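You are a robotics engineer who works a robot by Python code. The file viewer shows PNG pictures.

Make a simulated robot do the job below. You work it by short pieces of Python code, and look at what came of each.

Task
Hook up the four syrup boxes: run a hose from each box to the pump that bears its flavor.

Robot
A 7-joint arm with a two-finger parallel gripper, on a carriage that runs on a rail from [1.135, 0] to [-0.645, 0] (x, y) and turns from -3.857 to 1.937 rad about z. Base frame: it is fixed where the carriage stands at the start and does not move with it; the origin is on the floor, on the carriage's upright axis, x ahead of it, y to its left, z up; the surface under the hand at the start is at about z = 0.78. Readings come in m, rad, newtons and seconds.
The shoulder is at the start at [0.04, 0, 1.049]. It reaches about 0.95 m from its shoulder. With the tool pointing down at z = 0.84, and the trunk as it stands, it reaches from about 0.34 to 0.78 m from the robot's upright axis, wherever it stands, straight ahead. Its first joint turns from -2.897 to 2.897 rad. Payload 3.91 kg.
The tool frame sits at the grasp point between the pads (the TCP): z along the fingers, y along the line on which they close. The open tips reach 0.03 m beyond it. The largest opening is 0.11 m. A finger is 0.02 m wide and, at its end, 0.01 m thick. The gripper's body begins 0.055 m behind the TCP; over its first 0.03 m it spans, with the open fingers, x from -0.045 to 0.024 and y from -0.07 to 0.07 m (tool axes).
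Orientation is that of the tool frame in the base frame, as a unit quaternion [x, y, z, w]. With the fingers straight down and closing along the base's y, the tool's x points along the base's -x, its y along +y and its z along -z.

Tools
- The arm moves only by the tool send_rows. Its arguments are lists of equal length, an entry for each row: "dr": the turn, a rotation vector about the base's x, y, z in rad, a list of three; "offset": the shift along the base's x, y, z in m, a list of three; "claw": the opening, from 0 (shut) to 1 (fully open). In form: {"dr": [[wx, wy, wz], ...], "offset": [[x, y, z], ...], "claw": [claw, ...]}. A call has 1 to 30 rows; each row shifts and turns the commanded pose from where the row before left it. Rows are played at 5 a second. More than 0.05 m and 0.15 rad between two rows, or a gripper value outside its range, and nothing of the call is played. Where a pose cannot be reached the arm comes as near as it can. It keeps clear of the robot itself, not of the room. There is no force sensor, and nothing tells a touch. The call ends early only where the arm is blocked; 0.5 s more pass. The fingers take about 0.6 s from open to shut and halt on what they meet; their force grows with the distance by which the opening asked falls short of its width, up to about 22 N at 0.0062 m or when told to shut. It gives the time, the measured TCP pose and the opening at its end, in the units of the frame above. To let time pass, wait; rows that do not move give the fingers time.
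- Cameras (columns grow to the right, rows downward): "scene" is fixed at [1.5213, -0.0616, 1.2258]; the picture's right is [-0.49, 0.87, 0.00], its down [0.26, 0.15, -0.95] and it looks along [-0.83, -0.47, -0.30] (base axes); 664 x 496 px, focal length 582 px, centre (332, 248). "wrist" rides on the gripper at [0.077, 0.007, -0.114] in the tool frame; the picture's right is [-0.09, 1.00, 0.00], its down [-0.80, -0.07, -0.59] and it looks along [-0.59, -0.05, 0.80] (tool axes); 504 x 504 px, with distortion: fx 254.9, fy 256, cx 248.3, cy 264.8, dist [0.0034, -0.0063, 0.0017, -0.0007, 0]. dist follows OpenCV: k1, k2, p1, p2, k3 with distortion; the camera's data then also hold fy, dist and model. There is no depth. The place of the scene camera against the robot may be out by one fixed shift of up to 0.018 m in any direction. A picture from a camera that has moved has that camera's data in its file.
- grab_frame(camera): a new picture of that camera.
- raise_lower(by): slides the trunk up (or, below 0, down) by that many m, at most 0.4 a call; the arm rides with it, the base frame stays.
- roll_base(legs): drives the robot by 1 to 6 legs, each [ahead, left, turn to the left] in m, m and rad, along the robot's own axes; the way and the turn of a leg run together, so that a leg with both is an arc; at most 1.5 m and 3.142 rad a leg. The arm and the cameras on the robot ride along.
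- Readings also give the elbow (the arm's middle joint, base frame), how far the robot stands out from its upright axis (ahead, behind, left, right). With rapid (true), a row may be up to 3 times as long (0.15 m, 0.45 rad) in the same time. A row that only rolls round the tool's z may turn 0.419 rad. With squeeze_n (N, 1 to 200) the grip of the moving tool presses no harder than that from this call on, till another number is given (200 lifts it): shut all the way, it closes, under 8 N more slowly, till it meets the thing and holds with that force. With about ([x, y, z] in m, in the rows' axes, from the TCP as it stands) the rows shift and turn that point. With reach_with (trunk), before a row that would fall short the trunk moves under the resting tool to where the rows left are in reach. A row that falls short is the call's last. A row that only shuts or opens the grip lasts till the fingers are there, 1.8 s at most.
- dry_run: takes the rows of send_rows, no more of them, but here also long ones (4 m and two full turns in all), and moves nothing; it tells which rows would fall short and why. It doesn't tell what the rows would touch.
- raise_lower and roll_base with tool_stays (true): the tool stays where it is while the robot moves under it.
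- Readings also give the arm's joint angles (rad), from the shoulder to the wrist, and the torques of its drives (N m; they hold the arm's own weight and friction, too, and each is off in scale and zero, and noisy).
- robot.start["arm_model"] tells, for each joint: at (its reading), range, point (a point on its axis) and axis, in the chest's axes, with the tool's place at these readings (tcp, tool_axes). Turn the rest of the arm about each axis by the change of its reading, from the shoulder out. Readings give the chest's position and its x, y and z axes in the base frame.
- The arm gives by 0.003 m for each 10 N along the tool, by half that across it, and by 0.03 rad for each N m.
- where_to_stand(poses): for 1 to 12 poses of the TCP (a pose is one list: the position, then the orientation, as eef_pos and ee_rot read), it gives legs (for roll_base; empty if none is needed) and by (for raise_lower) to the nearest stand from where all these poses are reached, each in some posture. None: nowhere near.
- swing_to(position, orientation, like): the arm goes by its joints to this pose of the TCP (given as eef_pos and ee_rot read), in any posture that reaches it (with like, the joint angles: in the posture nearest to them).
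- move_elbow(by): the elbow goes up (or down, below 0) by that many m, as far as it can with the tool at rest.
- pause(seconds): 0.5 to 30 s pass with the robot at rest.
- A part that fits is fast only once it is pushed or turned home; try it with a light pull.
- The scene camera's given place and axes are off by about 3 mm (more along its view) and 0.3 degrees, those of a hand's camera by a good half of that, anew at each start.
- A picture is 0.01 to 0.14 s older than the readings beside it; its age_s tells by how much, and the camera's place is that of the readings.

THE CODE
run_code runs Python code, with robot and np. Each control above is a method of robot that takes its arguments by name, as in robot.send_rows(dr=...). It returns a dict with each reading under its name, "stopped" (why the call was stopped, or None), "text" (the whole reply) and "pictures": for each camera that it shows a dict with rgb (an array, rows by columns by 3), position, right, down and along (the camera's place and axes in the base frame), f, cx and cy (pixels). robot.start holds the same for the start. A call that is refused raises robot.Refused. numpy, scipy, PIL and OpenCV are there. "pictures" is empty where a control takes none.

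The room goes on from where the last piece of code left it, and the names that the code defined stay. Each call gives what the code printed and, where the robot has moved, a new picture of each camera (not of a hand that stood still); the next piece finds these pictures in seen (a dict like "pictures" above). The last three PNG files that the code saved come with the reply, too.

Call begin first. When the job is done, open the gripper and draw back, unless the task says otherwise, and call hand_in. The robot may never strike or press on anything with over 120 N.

Request:
begin()

```text
The code runs in /workdir/runs/start0.
t: 0.0
eef_pos: [-0.1318, -0.3892, 1.1658]
ee_rot: [0.0, 1.0, 0.0, 0.0]
finger_gap: 0.1101
joint angles: [2.213, 0.08, 0.243, 1.745, -0.021, 1.318, -1.965]
joint torques: [-0.09, -11.62, -0.03, -10.41, -0.1, -0.03, -0.05]
elbow: [0.006, -0.0587, 1.4238]
trunk travel left (down, up): [-0.494, 0.096]
robot x, y, heading: [-0.0022, 0.0021, -0.001]
stands out: [1.345, 0.855, 0.22, 0.46]
chest position: [0.0008, -0.0002, 1.0491]
chest axes: [[1.0, 0.0, 0.0], [0.0, 1.0, 0.0], [0.0, 0.0, 1.0]]
at 0 s; pictures: scene, wrist
```

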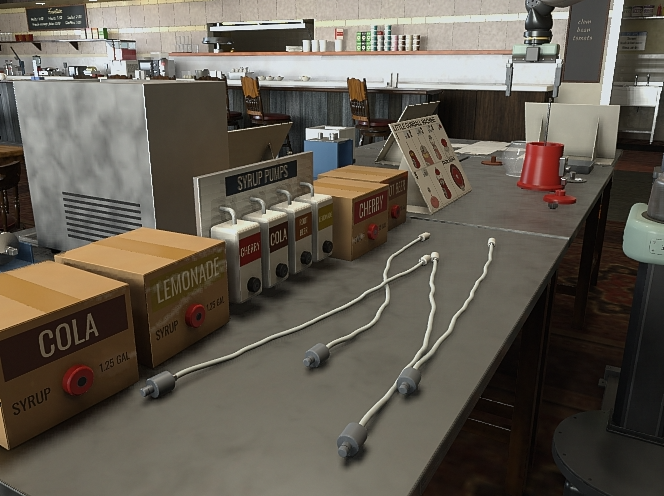

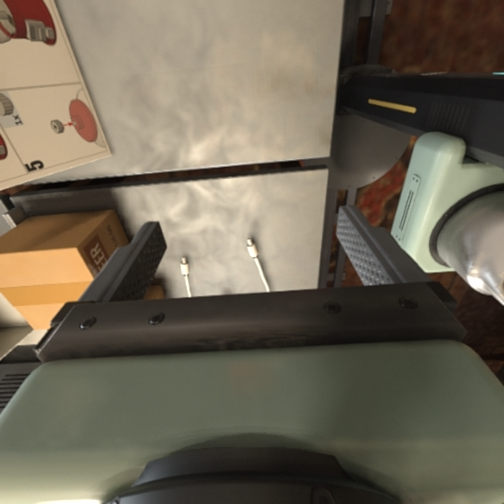

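```python
import pprint
from PIL import Image
import cv2
s=robot.start
for k,v in s.items():
    if k=='pictures':
        for c,p in v.items():
            print(c,{kk:(vv if kk!='rgb' else vv.shape) for kk,vv in p.items()})
    else: print(k,v)
im=s['pictures']['scene']['rgb']
Image.fromarray(im).resize((1992,1488),Image.LANCZOS).save('scene_big.png')
```

```text
stopped None
text t: 0.0
eef_pos: [-0.1318, -0.3892, 1.1658]
ee_rot: [0.0, 1.0, 0.0, 0.0]
finger_gap: 0.1101
joint angles: [2.213, 0.08, 0.243, 1.745, -0.021, 1.318, -1.965]
joint torques: [-0.09, -11.62, -0.03, -10.41, -0.1, -0.03, -0.05]
elbow: [0.006, -0.0587, 1.4238]
trunk travel left (down, up): [-0.494, 0.096]
robot x, y, heading: [-0.0022, 0.0021, -0.001]
stands out: [1.345, 0.855, 0.22, 0.46]
chest position: [0.0008, -0.0002, 1.0491]
chest axes: [[1.0, 0.0, 0.0], [0.0, 1.0, 0.0], [0.0, 0.0, 1.0]]
t 0.0
eef_pos [-0.1318, -0.3892, 1.1658]
ee_rot [0.0, 1.0, 0.0, 0.0]
finger_gap 0.1101
joint angles [2.213, 0.08, 0.243, 1.745, -0.021, 1.318, -1.965]
joint torques [-0.09, -11.62, -0.03, -10.41, -0.1, -0.03, -0.05]
elbow [0.006, -0.0587, 1.4238]
trunk travel left (down, up) [-0.494, 0.096]
robot x, y, heading [-0.0022, 0.0021, -0.001]
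stands out [1.345, 0.855, 0.22, 0.46]
chest position [0.0008, -0.0002, 1.0491]
chest axes [[1.0, 0.0, 0.0], [0.0, 1.0, 0.0], [0.0, 0.0, 1.0]]
scene {'position': array([ 1.5213, -0.0616,  1.2258]), 'right': array([-0.4924,  0.8703,  0.    ]), 'down': array([ 0.2619,  0.1482, -0.9537]), 'along': array([-0.83  , -0.4696, -0.3009]), 'f': 582.5, 'cx': 332.0, 'cy': 248.0, 'age_s': 0.037, 'rgb': (496, 664, 3)}
wrist {'position': array([-0.2083, -0.3821,  1.2813]), 'right': array([8.770e-02, 9.961e-01, 5.000e-04]), 'down': array([ 0.7999, -0.0707,  0.5959]), 'along': array([ 0.5937, -0.0518, -0.803 ]), 'f': 254.9, 'cx': 248.3, 'cy': 264.8, 'fy': 256.0, 'dist': array([ 0.0034, -0.0063,  0.0017, -0.0007,  0.    ]), 'model': 'radial', 'age_s': 0.026, 'rgb': (504, 504, 3)}
arm_model {'at': [2.21325, 0.08081, 0.24347, 1.74498, -0.02007, 1.31825, -1.96542], 'range': [[-2.86234, 2.86234], [-1.46608, 2.05949], [-2.56563, 2.56563], [0.03491, 2.56563], [-2.86234, 2.86234], [-2.00713, 2.00713], [-3.00197, 3.00197]], 'point': [[0.04, 0.0, -0.16], [0.04, 0.0, 0.0], [0.0345, -0.0074, 0.1136], [0.007, -0.0593, 0.3758], [-0.0402, -0.1707, 0.3836], [-0.1314, -0.3895, 0.3224], [-0.1314, -0.3895, 0.2524]], 'axis': [[0.0, 0.0, -1.0], [0.8007, -0.5991, 0.0], [-0.0484, -0.0647, 0.9967], [0.921, -0.3891, 0.0195], [-0.3723, -0.8938, -0.2499], [0.9231, -0.3845, 0.0], [0.0, 0.0, -1.0]], 'slides': [False, False, False, False, False, False, False], 'tcp': [-0.1314, -0.3895, 0.1174], 'tool_axes': [[-1.0, 0.0, 0.0], [0.0, 1.0, 0.0], [0.0, 0.0, -1.0]]}
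at 0 s; pictures: scene_big.png
```

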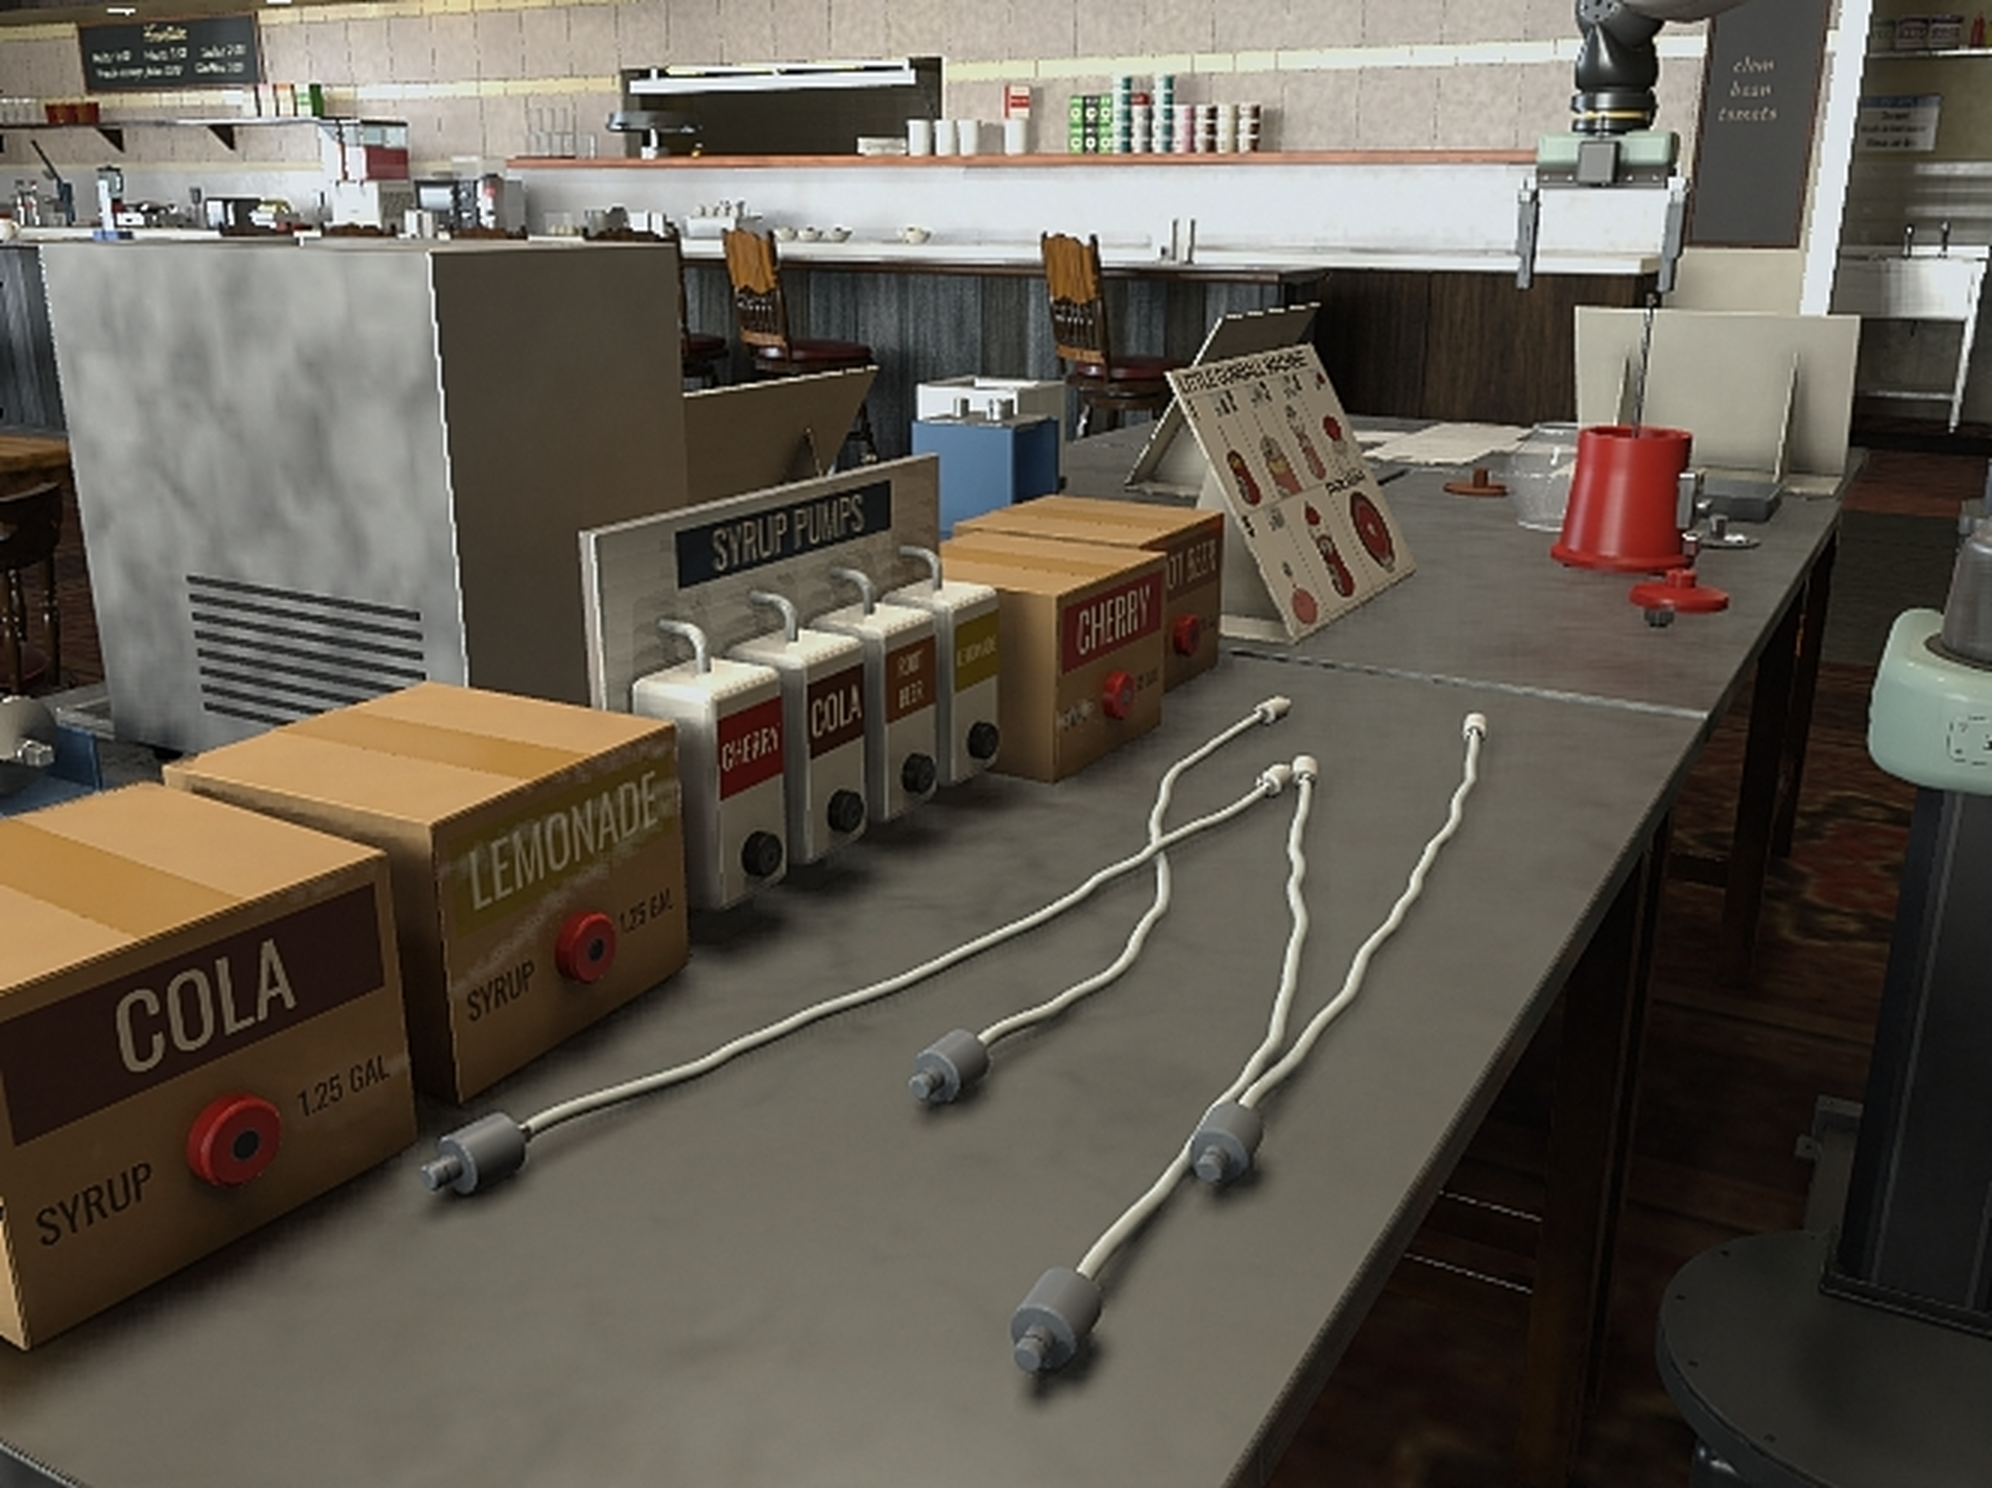

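```python
from scipy.spatial.transform import Rotation as Rot
np.set_printoptions(precision=4,suppress=True,linewidth=150)
def K_of(p):
    return np.array([[p['f'],0,p['cx']],[0,p.get('fy',p['f']),p['cy']],[0,0,1.]])
def ray(p,u,v):
    d=p.get('dist',None)
    if d is None: x,y=(u-p['cx'])/p['f'],(v-p['cy'])/p.get('fy',p['f'])
    else:
        x,y=cv2.undistortPoints(np.array([[[u,v]]],float),K_of(p),np.array(d,float))[0,0]
    r=x*np.array(p['right'])+y*np.array(p['down'])+np.array(p['along'])
    return np.array(p['position']),r/np.linalg.norm(r)
def onplane(p,u,v,val,ax=2):
    o,r=ray(p,u,v); return o+r*(val-o[ax])/r[ax]
def proj(p,X):
    X=np.atleast_2d(np.array(X,float))-np.array(p['position'])
    c=np.stack([X@p['right'],X@p['down'],X@p['along']],1)
    d=p.get('dist',np.zeros(5))
    uv,_=cv2.projectPoints(c.reshape(-1,1,3),np.zeros(3),np.zeros(3),K_of(p),np.array(d,float))
    return uv.reshape(-1,2).squeeze()
def tri(obs):
    A=np.zeros((3,3));b=np.zeros(3)
    for p,u,v in obs:
        o,r=ray(p,u,v);M=np.eye(3)-np.outer(r,r);A+=M;b+=M@o
    X=np.linalg.solve(A,b)
    return X,[np.round(proj(p,X)-[u,v],1) for p,u,v in obs]
S0=s['pictures']['scene'];W0=s['pictures']['wrist']
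for n,(u,v),z in [('gA',(480,1155),.797),('gB',(950,1068),.797),('gC',(1225,1140),.797),('gD',(1055,1318),.797),
   ('wB',(1273,710),.79),('wA',(1275,778),.79),('wD',(1305,768),.79),('wC',(1475,725),.79),
   ('cola L',(28,1350),.78),('cola R',(415,1140),.78),('lem L',(458,1102),.78),('lem R',(690,965),.78),('ch L',(1055,782),.78),('ch R',(1162,725),.78),('rb R',(1218,668),.78),('edge',(1705,715),.78),('edge',(1230,1480),.78),('edge',(0,1440),.78)]:
    print(n,onplane(S0,u/3-1/3,v/3-1/3,z))
print(tri([(S0,1273/3,710/3),(W0,184,267)]),tri([(S0,1475/3,725/3),(W0,252,249)]))
```

```text
gA [ 1.0122 -0.6274  0.797 ]
gB [ 0.8308 -0.48    0.797 ]
gC [ 0.828  -0.3294  0.797 ]
gD [ 0.9899 -0.3356  0.797 ]
wB [ 0.1093 -0.5799  0.79  ]
wA [ 0.2868 -0.5103  0.79  ]
wD [ 0.2515 -0.4985  0.79  ]
wC [ 0.067  -0.4121  0.79  ]
cola L [ 1.1919 -0.698   0.78  ]
cola R [ 0.9975 -0.6882  0.78  ]
lem L [ 0.9596 -0.6981  0.78  ]
lem R [ 0.7689 -0.7011  0.78  ]
ch L [ 0.354  -0.6691  0.78  ]
ch R [ 0.1692 -0.6598  0.78  ]
rb R [-0.0351 -0.692   0.78  ]
edge [-0.0988 -0.2489  0.78  ]
edge [ 1.0225 -0.2465  0.78  ]
edge [ 1.2297 -0.6562  0.78  ]
(array([ 0.1417, -0.5663,  0.7989]), [array([0.2, 0.1]), array([-0.3,  0.2])]) (array([ 0.1043, -0.4016,  0.8004]), [array([0.2, 0.1]), array([-0.2,  0.1])])
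at 0 s; pictures: none, as the robot has not moved
```

```python
import pickle
last={'r':robot.start}
def upd(r):
    last['r']=r
    if r.get('stopped'): print('STOPPED:',r['stopped'])
    return r
def pose():
    r=last['r']; return np.array(r['eef_pos']),Rot.from_quat(r['ee_rot'])
def st():
    r=last['r']; print('t',r['t'],'pos',r['eef_pos'],'rot',r['ee_rot'],'gap',r['finger_gap'],'\n q',r['joint angles'],'tq',r['joint torques'],'\n base',r['robot x, y, heading'],'chest',r['chest position'],'elbow',r['elbow'])
G={'claw':1.0}
def rows_to(p0,R0,p1,R1,step=0.04,astep=0.12,claw=None,nmin=1):
    d=np.array(p1)-p0; w=(R1*R0.inv()).as_rotvec()
    n=int(max(nmin,np.ceil(np.linalg.norm(d)/step),np.ceil(np.linalg.norm(w)/astep)))
    c=G['claw'] if claw is None else claw
    return [(w/n).tolist()]*n,[(d/n).tolist()]*n,[c]*n
def send(dr,off,cl,**kw):
    for i in range(0,len(dr),30):
        r=upd(robot.send_rows(dr=dr[i:i+30],offset=off[i:i+30],claw=cl[i:i+30],**kw))
        if r.get('stopped'): break
    G['claw']=cl[-1]
    return r
def goto(p1,R1=None,step=0.04,astep=0.12,claw=None,**kw):
    p0,R0=pose()
    if R1 is None: R1=R0
    r=send(*rows_to(p0,R0,p1,R1,step,astep,claw),**kw)
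    p,R=pose(); e=p-np.array(p1); a=(R*R1.inv()).as_rotvec()
    if np.linalg.norm(e)>0.003 or np.linalg.norm(a)>0.03: print('goto err',e,a,r['text'][:400])
    return r
def toolR(yaw,tilt):
    # camera-side (tool x) horizontal direction = yaw ; tilt>0: fingers lean toward that direction
    h=np.array([np.cos(yaw),np.sin(yaw),0]);z=np.sin(tilt)*h+np.cos(tilt)*np.array([0,0,-1.]);x=np.cos(tilt)*h+np.sin(tilt)*np.array([0,0,1.])
    return Rot.from_matrix(np.stack([x,np.cross(z,x),z],1))
PICS={}
def snap(name,cam='wrist'):
    r=robot.grab_frame(camera=cam); p=r['pictures'][cam]
    p['tcp']=pose(); PICS[name]=p; return p
def show(p,fn,box=None,k=3,marks=None):
    im=p['rgb']; 
    if box is None: box=(0,0,im.shape[1],im.shape[0])
    x0,y0,x1,y1=box
    a=cv2.resize(np.ascontiguousarray(im[y0:y1,x0:x1]),None,fx=k,fy=k,interpolation=cv2.INTER_CUBIC)
    if marks is not None:
        for u,v in np.atleast_2d(marks):
            cv2.circle(a,(int(round((u-x0+.5)*k-.5)),int(round((v-y0+.5)*k-.5))),1,(0,255,0),-1)
    Image.fromarray(a).save(fn); return a
r=upd(robot.roll_base(legs=[[0.35,0,0]])); st(); print(r['text'])
p=snap('a1'); show(p,'a1.png',k=2)
```

```text
t 2.5 pos [0.2178, -0.3891, 1.1661] rot [0.0, 1.0, 0.0, 0.0] gap 0.1101 
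 q [2.213, 0.08, 0.243, 1.745, -0.021, 1.318, -1.965] tq [-0.06, -11.77, 0.01, -10.51, -0.12, -0.01, -0.02] 
 base [0.3465, -0.0027, -0.0] chest [0.3503, -0.0002, 1.0495] elbow [0.3562, -0.0581, 1.424]
t: 2.5
eef_pos: [0.2178, -0.3891, 1.1661]
ee_rot: [0.0, 1.0, 0.0, 0.0]
finger_gap: 0.1101
joint angles: [2.213, 0.08, 0.243, 1.745, -0.021, 1.318, -1.965]
joint torques: [-0.06, -11.77, 0.01, -10.51, -0.12, -0.01, -0.02]
elbow: [0.3562, -0.0581, 1.424]
trunk travel left (down, up): [-0.494, 0.096]
robot x, y, heading: [0.3465, -0.0027, -0.0]
stands out: [0.996, 1.204, 0.22, 0.46]
chest position: [0.3503, -0.0002, 1.0495]
chest axes: [[1.0, 0.0, -0.0001], [0.0, 1.0, 0.0], [0.0001, 0.0, 1.0]]
at 2 s; pictures: scene, wrist, a1.png
```

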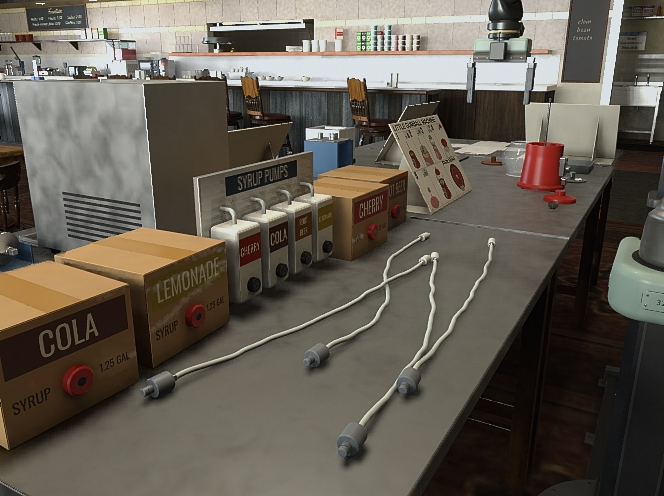

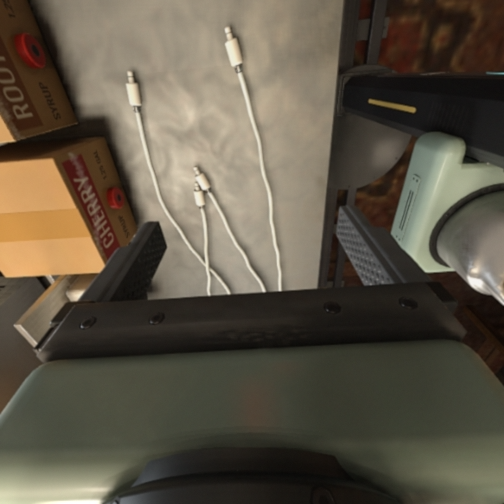

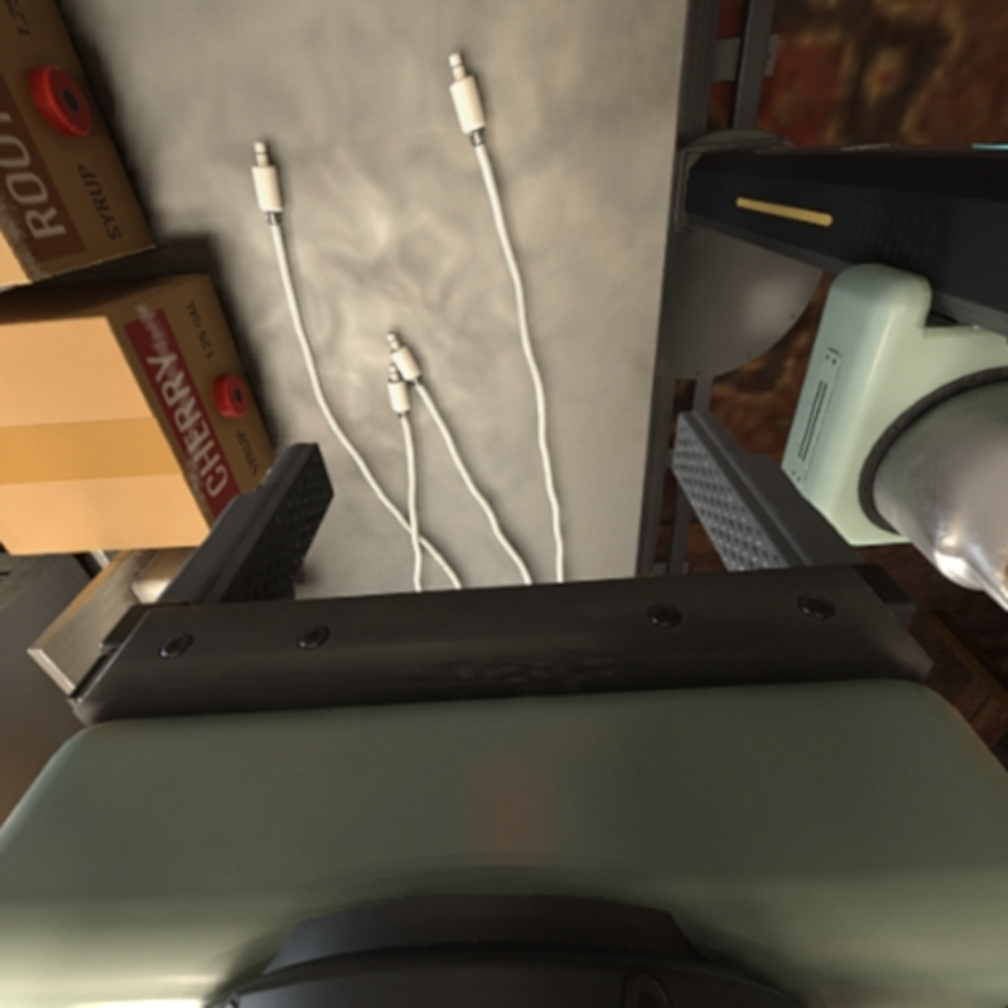

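```python
from scipy.optimize import least_squares
AM=robot.start['arm_model'];q0=np.array(AM['at']);AX=np.array(AM['axis']);PT=np.array(AM['point']);RNG=np.array(AM['range'])
def fk(q,chest,allp=False):
    R=np.eye(3);t=np.zeros(3);pts=[]
    for i in range(7):
        pts.append(R@PT[i]+t+chest)
        Ri=Rot.from_rotvec(AX[i]/np.linalg.norm(AX[i])*(q[i]-q0[i])).as_matrix()
        t=t+R@(PT[i]-Ri@PT[i]);R=R@Ri
    p=R@np.array(AM['tcp'])+t+chest;Rt=Rot.from_matrix(R@np.array(AM['tool_axes']).T)
    return (p,Rt,np.array(pts)) if allp else (p,Rt)
def ik(p,R,chest,qs,w=0.003):
    def f(q):
        pp,RR=fk(q,chest);return np.r_[pp-p,0.3*(RR*R.inv()).as_rotvec(),w*(q-qs)]
    so=least_squares(f,np.clip(qs,RNG[:,0]+.06,RNG[:,1]-.06),bounds=(RNG[:,0]+.05,RNG[:,1]-.05))
    return so.x,np.linalg.norm(so.fun[:6])
for dx in [-0.4,-0.25,0,0.25,0.4]:
  for sg in [-1,1]:
    ch=np.array([0.6+dx,0,1.049])
    q,e=ik(np.array([0.6,-0.63,0.86]),toolR(-np.pi/2,np.radians(42)),ch,np.array([1.57+dx*2,0.3,0,1.9,0,0.5,sg*2.5]))
    print(dx,sg,q.round(2),round(e,4),fk(q,ch,True)[2][3].round(2))
```

```text
-0.4 -1 [ 0.59  1.03 -0.58  1.42 -0.08  0.22 -2.27] 0.0001 [ 0.51 -0.21  1.22]
-0.4 1 [ 0.28  1.42 -1.29  1.43  1.52  0.59  2.95] 0.0043 [ 0.59 -0.14  1.09]
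-0.25 -1 [ 0.82  0.86 -0.48  1.73 -0.01 -0.05 -2.58] 0.0001 [ 0.59 -0.24  1.27]
-0.25 1 [ 0.87  0.85 -0.4   1.73  0.7  -0.07  2.95] 0.0001 [ 0.58 -0.24  1.27]
0 -1 [ 1.62  0.73 -0.04  1.89 -0.34 -0.22 -2.85] 0.0 [ 0.63 -0.28  1.31]
0 1 [ 1.8   0.74  0.19  1.89  0.17 -0.21  2.82] 0.0001 [ 0.58 -0.28  1.3 ]
0.25 -1 [ 1.99  0.87 -0.16  1.59 -1.56 -0.43 -1.91] 0.0003 [ 0.76 -0.28  1.26]
0.25 1 [2.48 0.95 0.56 1.59 0.03 0.08 2.41] 0.0001 [ 0.64 -0.22  1.24]
0.4 -1 [ 2.05  1.12 -0.48  1.15 -1.69 -0.78 -1.63] 0.0002 [ 0.86 -0.31  1.18]
0.4 1 [2.57 1.13 0.53 1.15 0.18 0.41 2.12] 0.0001 [ 0.75 -0.21  1.18]
at 2 s; pictures: none, as the robot has not moved
```

```python
def dry(wps):
    p0,R0=pose();dr=[];off=[]
    for p1,R1 in wps:
        dr.append((R1*R0.inv()).as_rotvec().tolist());off.append((np.array(p1)-p0).tolist());p0,R0=np.array(p1),R1
    r=robot.dry_run(dr=dr,offset=off,claw=[G['claw']]*len(dr));print(r['text']);return r
RA=toolR(-np.pi/2,np.radians(45))
r=dry([([0.55,-0.45,1.05],toolR(-2.2,np.radians(30))),([0.62,-0.55,0.92],RA)])
```

```text
every row is in reach
at 2 s; pictures: scene, wrist
```

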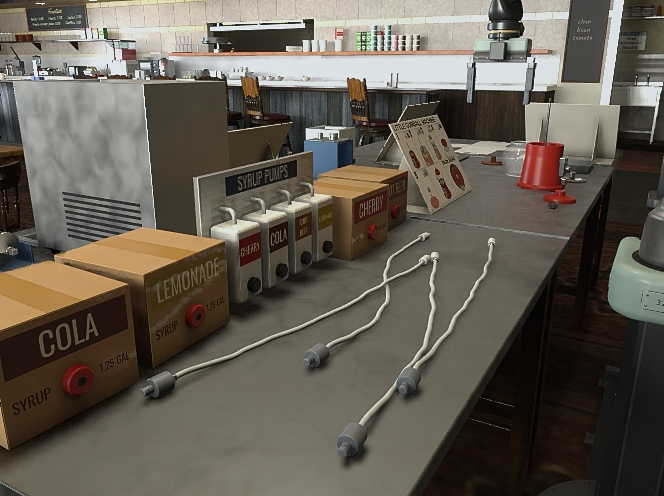

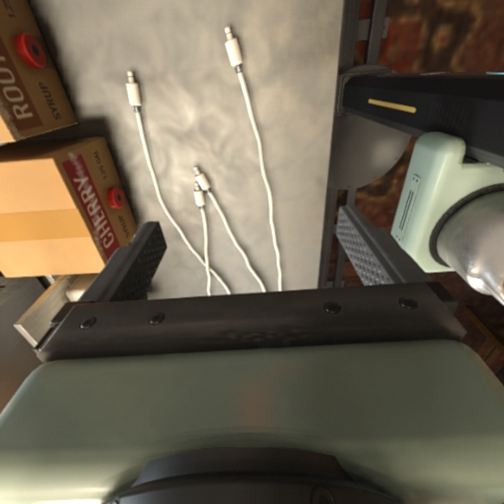

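```python
goto([0.55,-0.45,1.05],toolR(-2.2,np.radians(30)));st()
RS=toolR(-np.pi/2,np.radians(60))
goto([0.62,-0.55,0.92],RS);st()
p=snap('s1');show(p,'s1.png',box=(0,0,504,320),k=3)
```

```text
t 5.3 pos [0.5511, -0.4496, 1.0479] rot [-0.437, 0.862, -0.115, -0.23] gap 0.1101 
 q [1.585, 0.26, 0.637, 1.995, -0.838, 0.932, -1.4] tq [0.22, -13.28, 0.85, -8.95, -0.57, -0.01, -0.06] 
 base [0.347, -0.0027, -0.0] chest [0.3507, -0.0001, 1.0493] elbow [0.4131, -0.1251, 1.4063]
goto err [-0.0026  0.0002  0.002 ] [-0.0048 -0.0066  0.0055] t: 7.2
eef_pos: [0.6174, -0.5498, 0.922]
ee_rot: [0.612, -0.611, 0.358, 0.352]
finger_gap: 0.1101
joint angles: [1.4, 0.675, 0.449, 2.093, -2.344, 0.88, -0.569]
joint torques: [0.41, -18.89, 1.91, -6.15, -0.64, 0.84, -0.03]
elbow: [0.4512, -0.2562, 1.3265]
joints allow a turn about the tool's z of: [4.712, -3.491]
trunk travel left (down, up): [-0.494, 0.096]
robot x, y, heading: [0.347, -0.0027, 
t 7.2 pos [0.6174, -0.5498, 0.922] rot [0.612, -0.611, 0.358, 0.352] gap 0.1101 
 q [1.4, 0.675, 0.449, 2.093, -2.344, 0.88, -0.569] tq [0.41, -18.89, 1.91, -6.15, -0.64, 0.84, -0.03] 
 base [0.347, -0.0027, -0.0] chest [0.3506, 0.0001, 1.0497] elbow [0.4512, -0.2562, 1.3265]
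at 7 s; pictures: scene, wrist, s1.png
```

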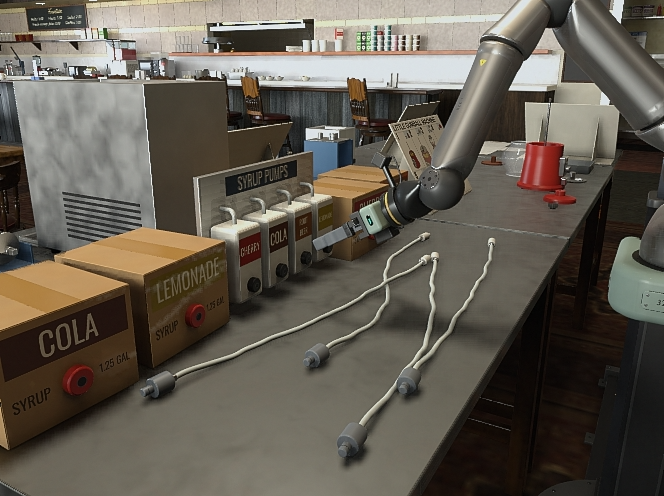

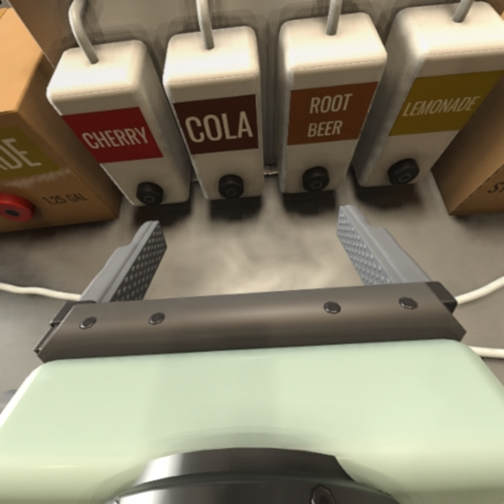

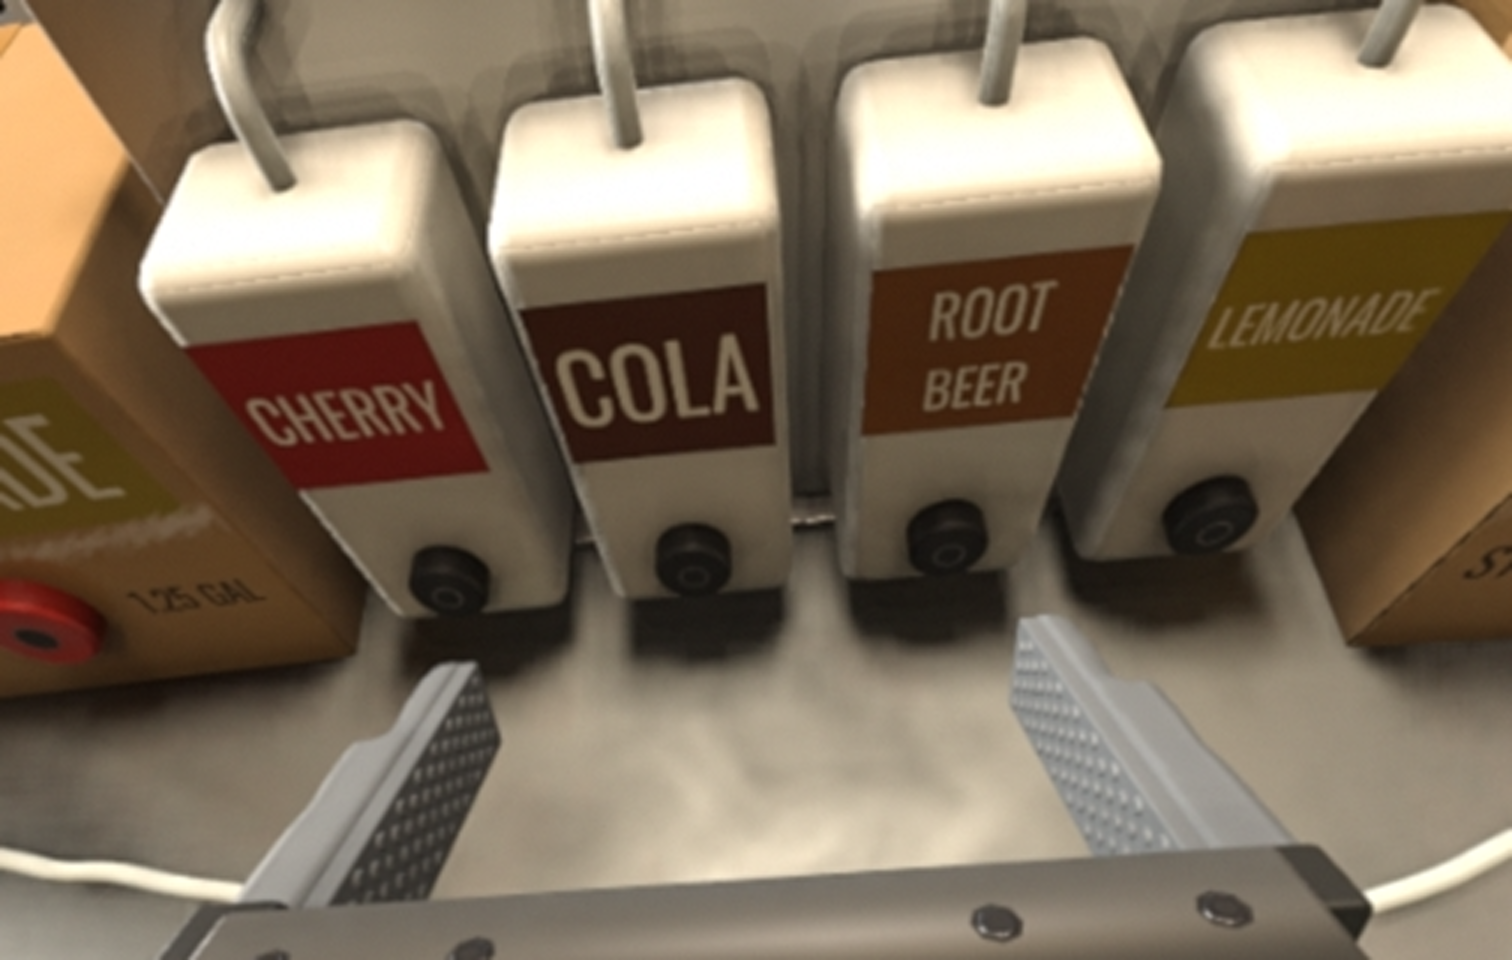

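```python
def look(name,p,R):
    goto(p,R); upd(robot.pause(seconds=0.5)); return snap(name)
look('s2',[0.72,-0.60,0.87],RS)
look('s3',[0.64,-0.61,0.86],RS)
look('s4',[0.55,-0.61,0.86],RS)
look('s5',[0.47,-0.60,0.87],RS);st()
a=[show(PICS[n],'t.png',box=(0,0,504,280),k=2) for n in ['s2','s3','s4','s5']]
Image.fromarray(np.vstack([np.hstack(a[:2]),np.hstack(a[2:])])).save('t.png')
```

```text
goto err [ 0.0024 -0.0021 -0.0002] [ 0.0003  0.0068 -0.0023] t: 8.5
eef_pos: [0.7224, -0.6021, 0.8698]
ee_rot: [0.613, -0.612, 0.351, 0.356]
finger_gap: 0.1101
joint angles: [1.211, 0.935, 0.417, 1.709, -2.18, 0.892, -0.75]
joint torques: [0.37, -23.26, 2.16, -6.71, -0.75, 0.67, -0.01]
elbow: [0.5226, -0.3035, 1.2447]
joints allow a turn about the tool's z of: [4.538, -3.84]
trunk travel left (down, up): [-0.494, 0.096]
robot x, y, heading: [0.347, -0.0027,
goto err [0.0007 0.0026 0.0015] [-0.0016  0.0059 -0.0067] t: 11.7
eef_pos: [0.5507, -0.6074, 0.8615]
ee_rot: [-0.611, 0.613, -0.351, -0.357]
finger_gap: 0.1101
joint angles: [1.517, 0.84, 0.374, 1.988, -2.585, 0.845, -0.49]
joint torques: [-0.8, -20.44, 1.69, -6.13, -0.39, 0.86, -0.09]
elbow: [0.4198, -0.3077, 1.2773]
joints allow a turn about the tool's z of: [4.712, -3.316]
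trunk travel left (down, up): [-0.494, 0.096]
robot x, y, heading: [0.3498, 0.0
t 14.4 pos [0.4708, -0.6007, 0.869] rot [-0.612, 0.612, -0.356, -0.352] gap 0.1101 
 q [1.691, 0.784, 0.363, 2.089, -2.808, 0.813, -0.386] tq [-0.06, -19.92, 1.7, -5.36, -0.39, 0.86, -0.05] 
 base [0.3497, 0.0001, 0.0] chest [0.3499, -0.0002, 1.0493] elbow [0.3689, -0.2944, 1.2933]
at 14 s; pictures: scene, wrist
```

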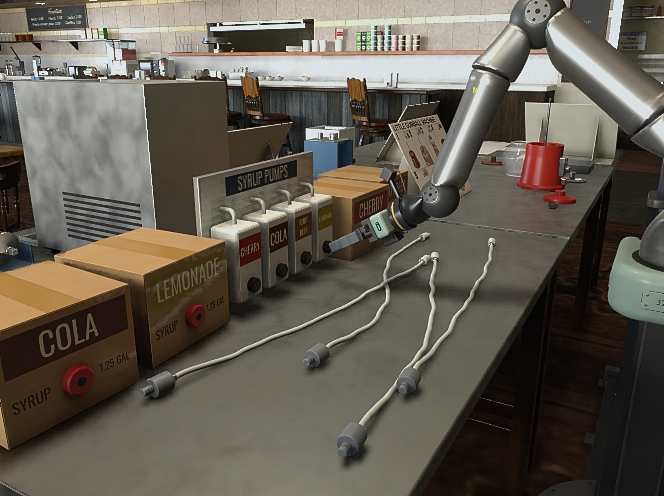

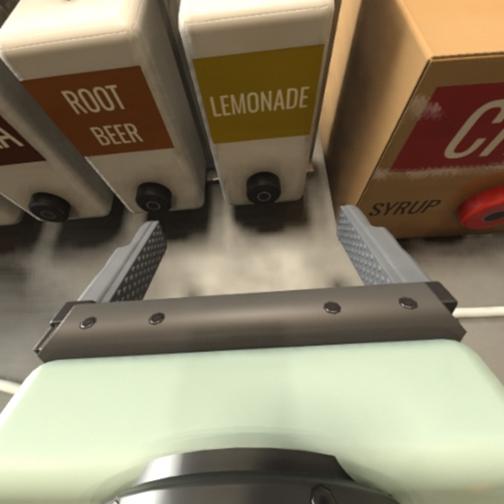

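View /workdir/runs/start0/t.png

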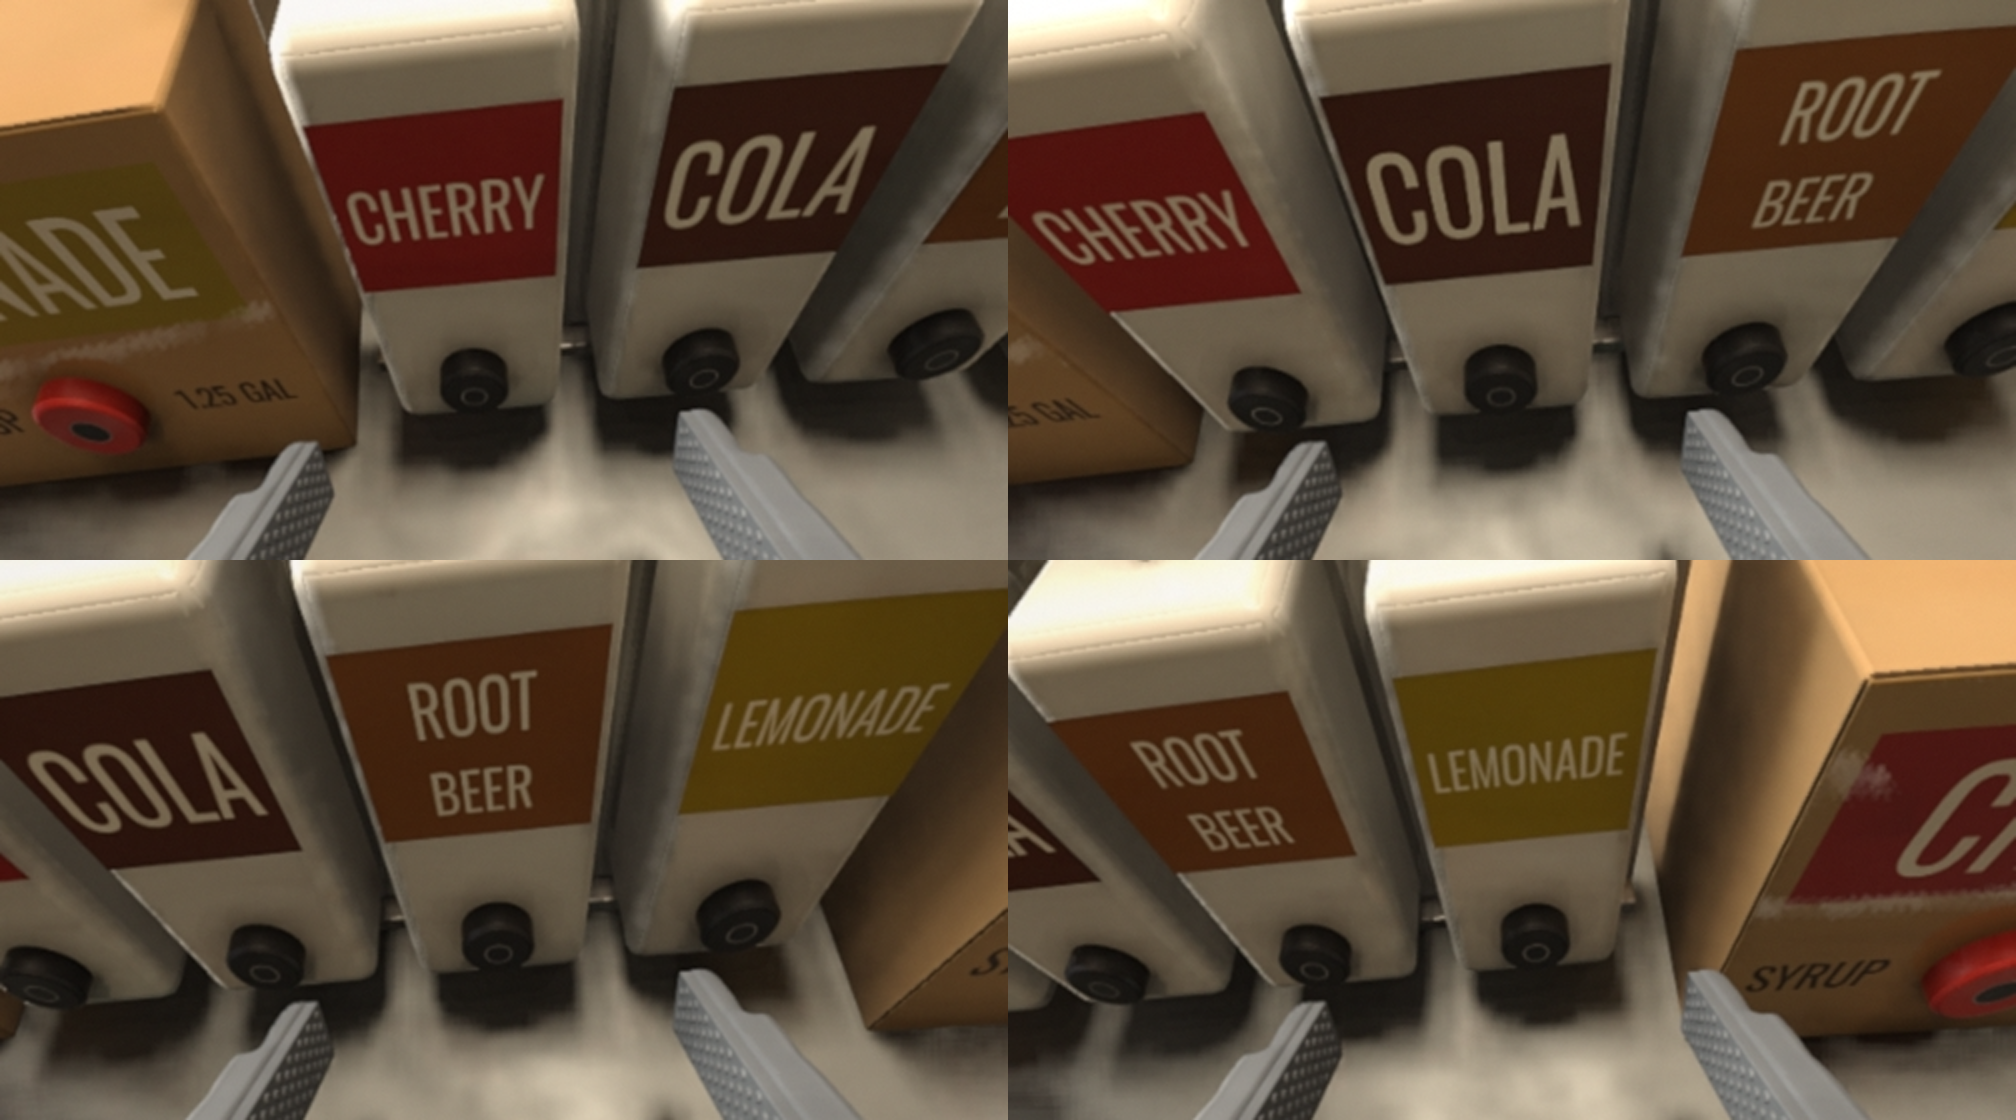

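```python
from scipy.ndimage import map_coordinates,gaussian_filter
from scipy.optimize import minimize
ob={'cherry':{'s1':(448/3,597/3),'s2':(473/2,396/2),'s3':(257/2,416/2),'s4':(45/2,433/2)},
'cola':{'s1':(693/3,577/3),'s2':(704/2,378/2),'s3':(491/2,396/2),'s4':(263/2,413/2),'s5':(96/2,428/2)},
'rb':{'s1':(946/3,555/3),'s2':(938/2,360/2),'s3':(737/2,375/2),'s4':(496/2,393/2),'s5':(306/2,411/2)},
'lem':{'s1':(1214/3,531/3),'s4':(741/2,372/2),'s5':(526/2,391/2)}}
def circ(c,r,n=(0,1,0),N=48):
    n=np.array(n,float);n/=np.linalg.norm(n);a=np.cross(n,[0,0,1.]);a/=np.linalg.norm(a);b=np.cross(a,n)
    t=np.linspace(0,2*np.pi,N,endpoint=False);return c+r*(np.outer(np.cos(t),a)+np.outer(np.sin(t),b))
def ringfit(p,c,r):
    g=p['rgb'].astype(float).mean(2);uv=proj(p,circ(c,r))
    f=lambda d:-map_coordinates(g,[uv[:,1]+d[1],uv[:,0]+d[0]],order=1).mean()
    best=min([(f((a,b)),a,b) for a in np.arange(-2,2.01,.1) for b in np.arange(-2,2.01,.1)])
    return proj(p,c)+best[1:],-best[0]
PP={};OBS={}
for k,o in ob.items():
    X,e=tri([(PICS[n],u-.25,v-.25) for n,(u,v) in o.items()])
    sc=[(np.mean([ringfit(PICS[n],X,r)[1] for n in o]),r) for r in [.004,.0045,.005,.0055]];r=max(sc)[1]
    o2={n:ringfit(PICS[n],X,r)[0] for n in o};OBS['P'+k]=o2
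    X2,e2=tri([(PICS[n],*o2[n]) for n in o]);PP[k]=X2
    print(k,X,r,X2,e2)
for n in ['s1','s2','s3','s4','s5']:
    p=PICS[n];tp,tR=p['tcp'];print(tR.inv().apply(p['position']-tp),tR.inv().apply(p['along']),tR.inv().apply(p['right']))
```

```text
cherry [ 0.7303 -0.6716  0.8306] 0.0045 [ 0.7296 -0.6704  0.8321] [array([0.9, 0.5]), array([-0.4, -1.2]), array([-0.9, -1.2]), array([0.2, 1.6])]
cola [ 0.6404 -0.6712  0.8314] 0.0045 [ 0.6403 -0.6712  0.8311] [array([0.7, 0.5]), array([-0.6, -1.2]), array([-0.3, -1.4]), array([1. , 1.5]), array([-1. ,  0.3])]
rb [ 0.5509 -0.6721  0.8303] 0.005 [ 0.5505 -0.6716  0.8306] [array([0.6, 0.3]), array([-0.8, -0.8]), array([-0.1, -1.3]), array([0.9, 1.4]), array([-0.9,  0.2])]
lem [ 0.4598 -0.6738  0.8295] 0.005 [ 0.4591 -0.6742  0.8281] [array([-0.2,  0.1]), array([0.2, 0.8]), array([-0.1, -0.8])]
[ 0.0792  0.0052 -0.1143] [-0.5926 -0.0527  0.8038] [-0.0868  0.9962  0.0013]
[ 0.0768  0.0081 -0.1152] [-0.5923 -0.05    0.8041] [-0.0852  0.9963 -0.0007]
[ 0.0761  0.006  -0.1159] [-0.5896 -0.0518  0.8061] [-0.0876  0.9961  0.    ]
[ 0.0789  0.0053 -0.1139] [-0.5915 -0.0525  0.8046] [-0.0874  0.9962  0.0007]
[ 0.0791  0.0065 -0.1153] [-0.5904 -0.0517  0.8055] [-0.0878  0.9962 -0.0003]
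at 14 s; pictures: none, as the robot has not moved
```

```python
for i in range(3):
    r=robot.grab_frame(camera='wrist');p=r['pictures']['wrist']
    print({k:v for k,v in r.items() if k not in('pictures','text')},p['position'],p['along'])
    r=upd(robot.pause(seconds=0.5));print(r['eef_pos'],r['ee_rot'],r['joint angles'],fk(np.array(r['joint angles']),np.array(r['chest position']))[0])
print(r['text'])
```

```text
{'stopped': None, 'taken': ''} [ 0.4635 -0.5402  0.995 ] [ 0.0573 -0.4037 -0.9131]
[0.4709, -0.6007, 0.8691] [-0.612, 0.612, -0.356, -0.352] [1.691, 0.784, 0.363, 2.089, -2.808, 0.813, -0.386] [ 0.4723 -0.6009  0.8697]
{'stopped': None, 'taken': ''} [ 0.4635 -0.5402  0.995 ] [ 0.0573 -0.4038 -0.9131]
[0.4709, -0.6007, 0.8691] [-0.612, 0.612, -0.356, -0.352] [1.691, 0.784, 0.363, 2.089, -2.808, 0.813, -0.386] [ 0.4723 -0.6009  0.8697]
{'stopped': None, 'taken': ''} [ 0.4635 -0.5402  0.995 ] [ 0.0573 -0.4038 -0.9131]
[0.4709, -0.6007, 0.8691] [-0.612, 0.612, -0.356, -0.352] [1.691, 0.784, 0.363, 2.089, -2.808, 0.813, -0.386] [ 0.4723 -0.6009  0.8697]
t: 15.9
eef_pos: [0.4709, -0.6007, 0.8691]
ee_rot: [-0.612, 0.612, -0.356, -0.352]
finger_gap: 0.1101
joint angles: [1.691, 0.784, 0.363, 2.089, -2.808, 0.813, -0.386]
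joint torques: [-0.14, -19.85, 1.7, -5.36, -0.39, 0.86, -0.04]
elbow: [0.3689, -0.2944, 1.2933]
trunk travel left (down, up): [-0.494, 0.096]
robot x, y, heading: [0.3497, 0.0001, 0.0]
stands out: [0.995, 1.205, 0.22, 0.632]
chest position: [0.3499, -0.0002, 1.0493]
chest axes: [[1.0, 0.0, 0.0], [0.0, 1.0, 0.0], [0.0, 0.0, 1.0]]
at 16 s; pictures: scene, wrist
```

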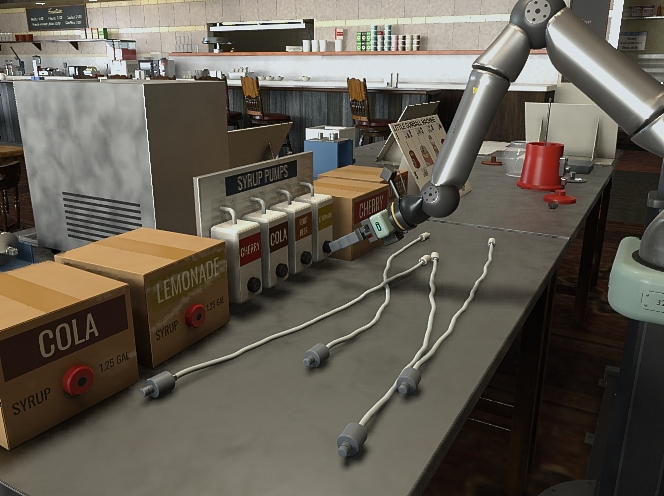

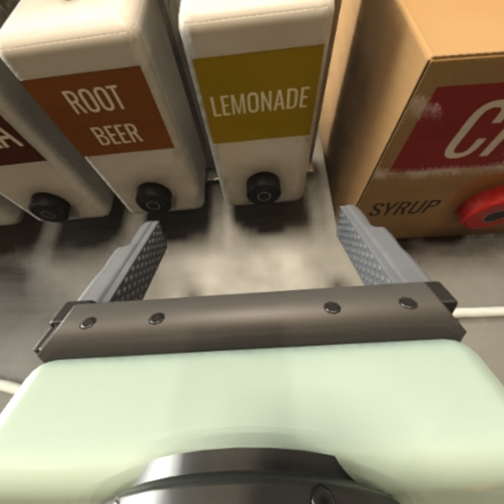

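```python
CMD={'p':pose()[0],'R':pose()[1]}
LOG=[]
CAMP=np.array([0.0778,0.0063,-0.1149])
def goto(p1,R1=None,step=0.04,astep=0.12,claw=None,nmin=1,**kw):
    p0,R0=CMD['p'],CMD['R']
    if R1 is None: R1=R0
    r=send(*rows_to(p0,R0,p1,R1,step,astep,claw,nmin),**kw)
    CMD['p'],CMD['R']=np.array(p1,float),R1
    p,R=pose(); e=p-np.array(p1); a=(R*R1.inv()).as_rotvec()
    if r.get('stopped') or np.linalg.norm(e)>0.005 or np.linalg.norm(a)>0.03: print('goto err',e,a,r['text'][:700])
    return r
def roll(dx,**kw):
    c0=np.array(last['r']['chest position'])
    r=upd(robot.roll_base(legs=[[dx,0,0]],**kw))
    if not kw.get('tool_stays'): CMD['p']=CMD['p']+[r['chest position'][0]-c0[0],0,0]
    return r
def snap(name,cam='wrist'):
    r=robot.grab_frame(camera=cam); p=r['pictures'][cam]
    r=last['r'];p['tcp']=pose();p['fk']=fk(np.array(r['joint angles']),np.array(r['chest position']));p['cmd']=(CMD['p'].copy(),CMD['R']);p['gap']=r['finger_gap']
    PICS[name]=p
    if cam=='wrist':
        pc=p['position']-p['tcp'][1].apply(CAMP)
        print(name,'tcp-cmd',(p['tcp'][0]-CMD['p'])*1e3//.1/10,'cam-cmd',(pc-CMD['p'])*1e3//.1/10,'fk-cmd',(p['fk'][0]-CMD['p'])*1e3//.1/10,'rot',(p['tcp'][1]*CMD['R'].inv()).as_rotvec().round(3))
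    return p
look('s6',[0.52,-0.55,0.93],RS)
look('s7',[0.60,-0.56,0.89],RS)
roll(-0.22);snap('b1')
look('b2',[0.29,-0.575,0.865],RS)
look('b3',[0.22,-0.56,0.88],RS);st()
def mont(names,fn,box=(0,0,504,280),k=2,nc=2,marks=None):
    a=[show(PICS[n],'/tmp/x.jpg',box=box,k=k,marks=None if marks is None else marks(PICS[n])) for n in names]
    while len(a)%nc: a.append(a[0]*0)
    Image.fromarray(np.vstack([np.hstack(a[i:i+nc]) for i in range(0,len(a),nc)])).save(fn)
mont(['s7','b1','b2','b3'],'m.png',box=(4,0,500,280))
```

```text
s6 tcp-cmd [ 0.2 -0.6  0.2] cam-cmd [-1.2 -0.2 -0.4] fk-cmd [-0.3 -1.3  0. ] rot [ 0.002 -0.002  0.003]
s7 tcp-cmd [ 0.2 -1.3  0.7] cam-cmd [-0.1 -0.5  2.1] fk-cmd [-0.2 -1.3  1.7] rot [ 0.002 -0.002  0.003]
b1 tcp-cmd [ 0.3 -0.9  1.4] cam-cmd [ 0.3 -1.4  1.1] fk-cmd [ 0.3 -1.   2.2] rot [ 0.002 -0.     0.005]
b2 tcp-cmd [1.1 0.7 1.1] cam-cmd [-0.8 -2.7  2.5] fk-cmd [-0.4 -1.8  2.4] rot [ 0.002 -0.     0.005]
b3 tcp-cmd [-1.1 -1.9 -0.6] cam-cmd [-1.8 -1.3  0.9] fk-cmd [-1.7 -1.6  0.6] rot [ 0.    -0.002  0.006]
t 24.0 pos [0.2189, -0.5619, 0.8795] rot [0.614, -0.611, 0.355, 0.352] gap 0.1101 
 q [1.909, 0.747, 0.518, 2.236, -2.861, 0.876, -0.456] tq [-0.25, -18.11, 2.23, -4.68, -0.47, 0.83, -0.04] 
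 base [0.1322, -0.0017, 0.002] chest [0.1318, -0.0003, 1.0492] elbow [0.0944, -0.2733, 1.3071]
at 24 s; pictures: scene, wrist, m.png
```

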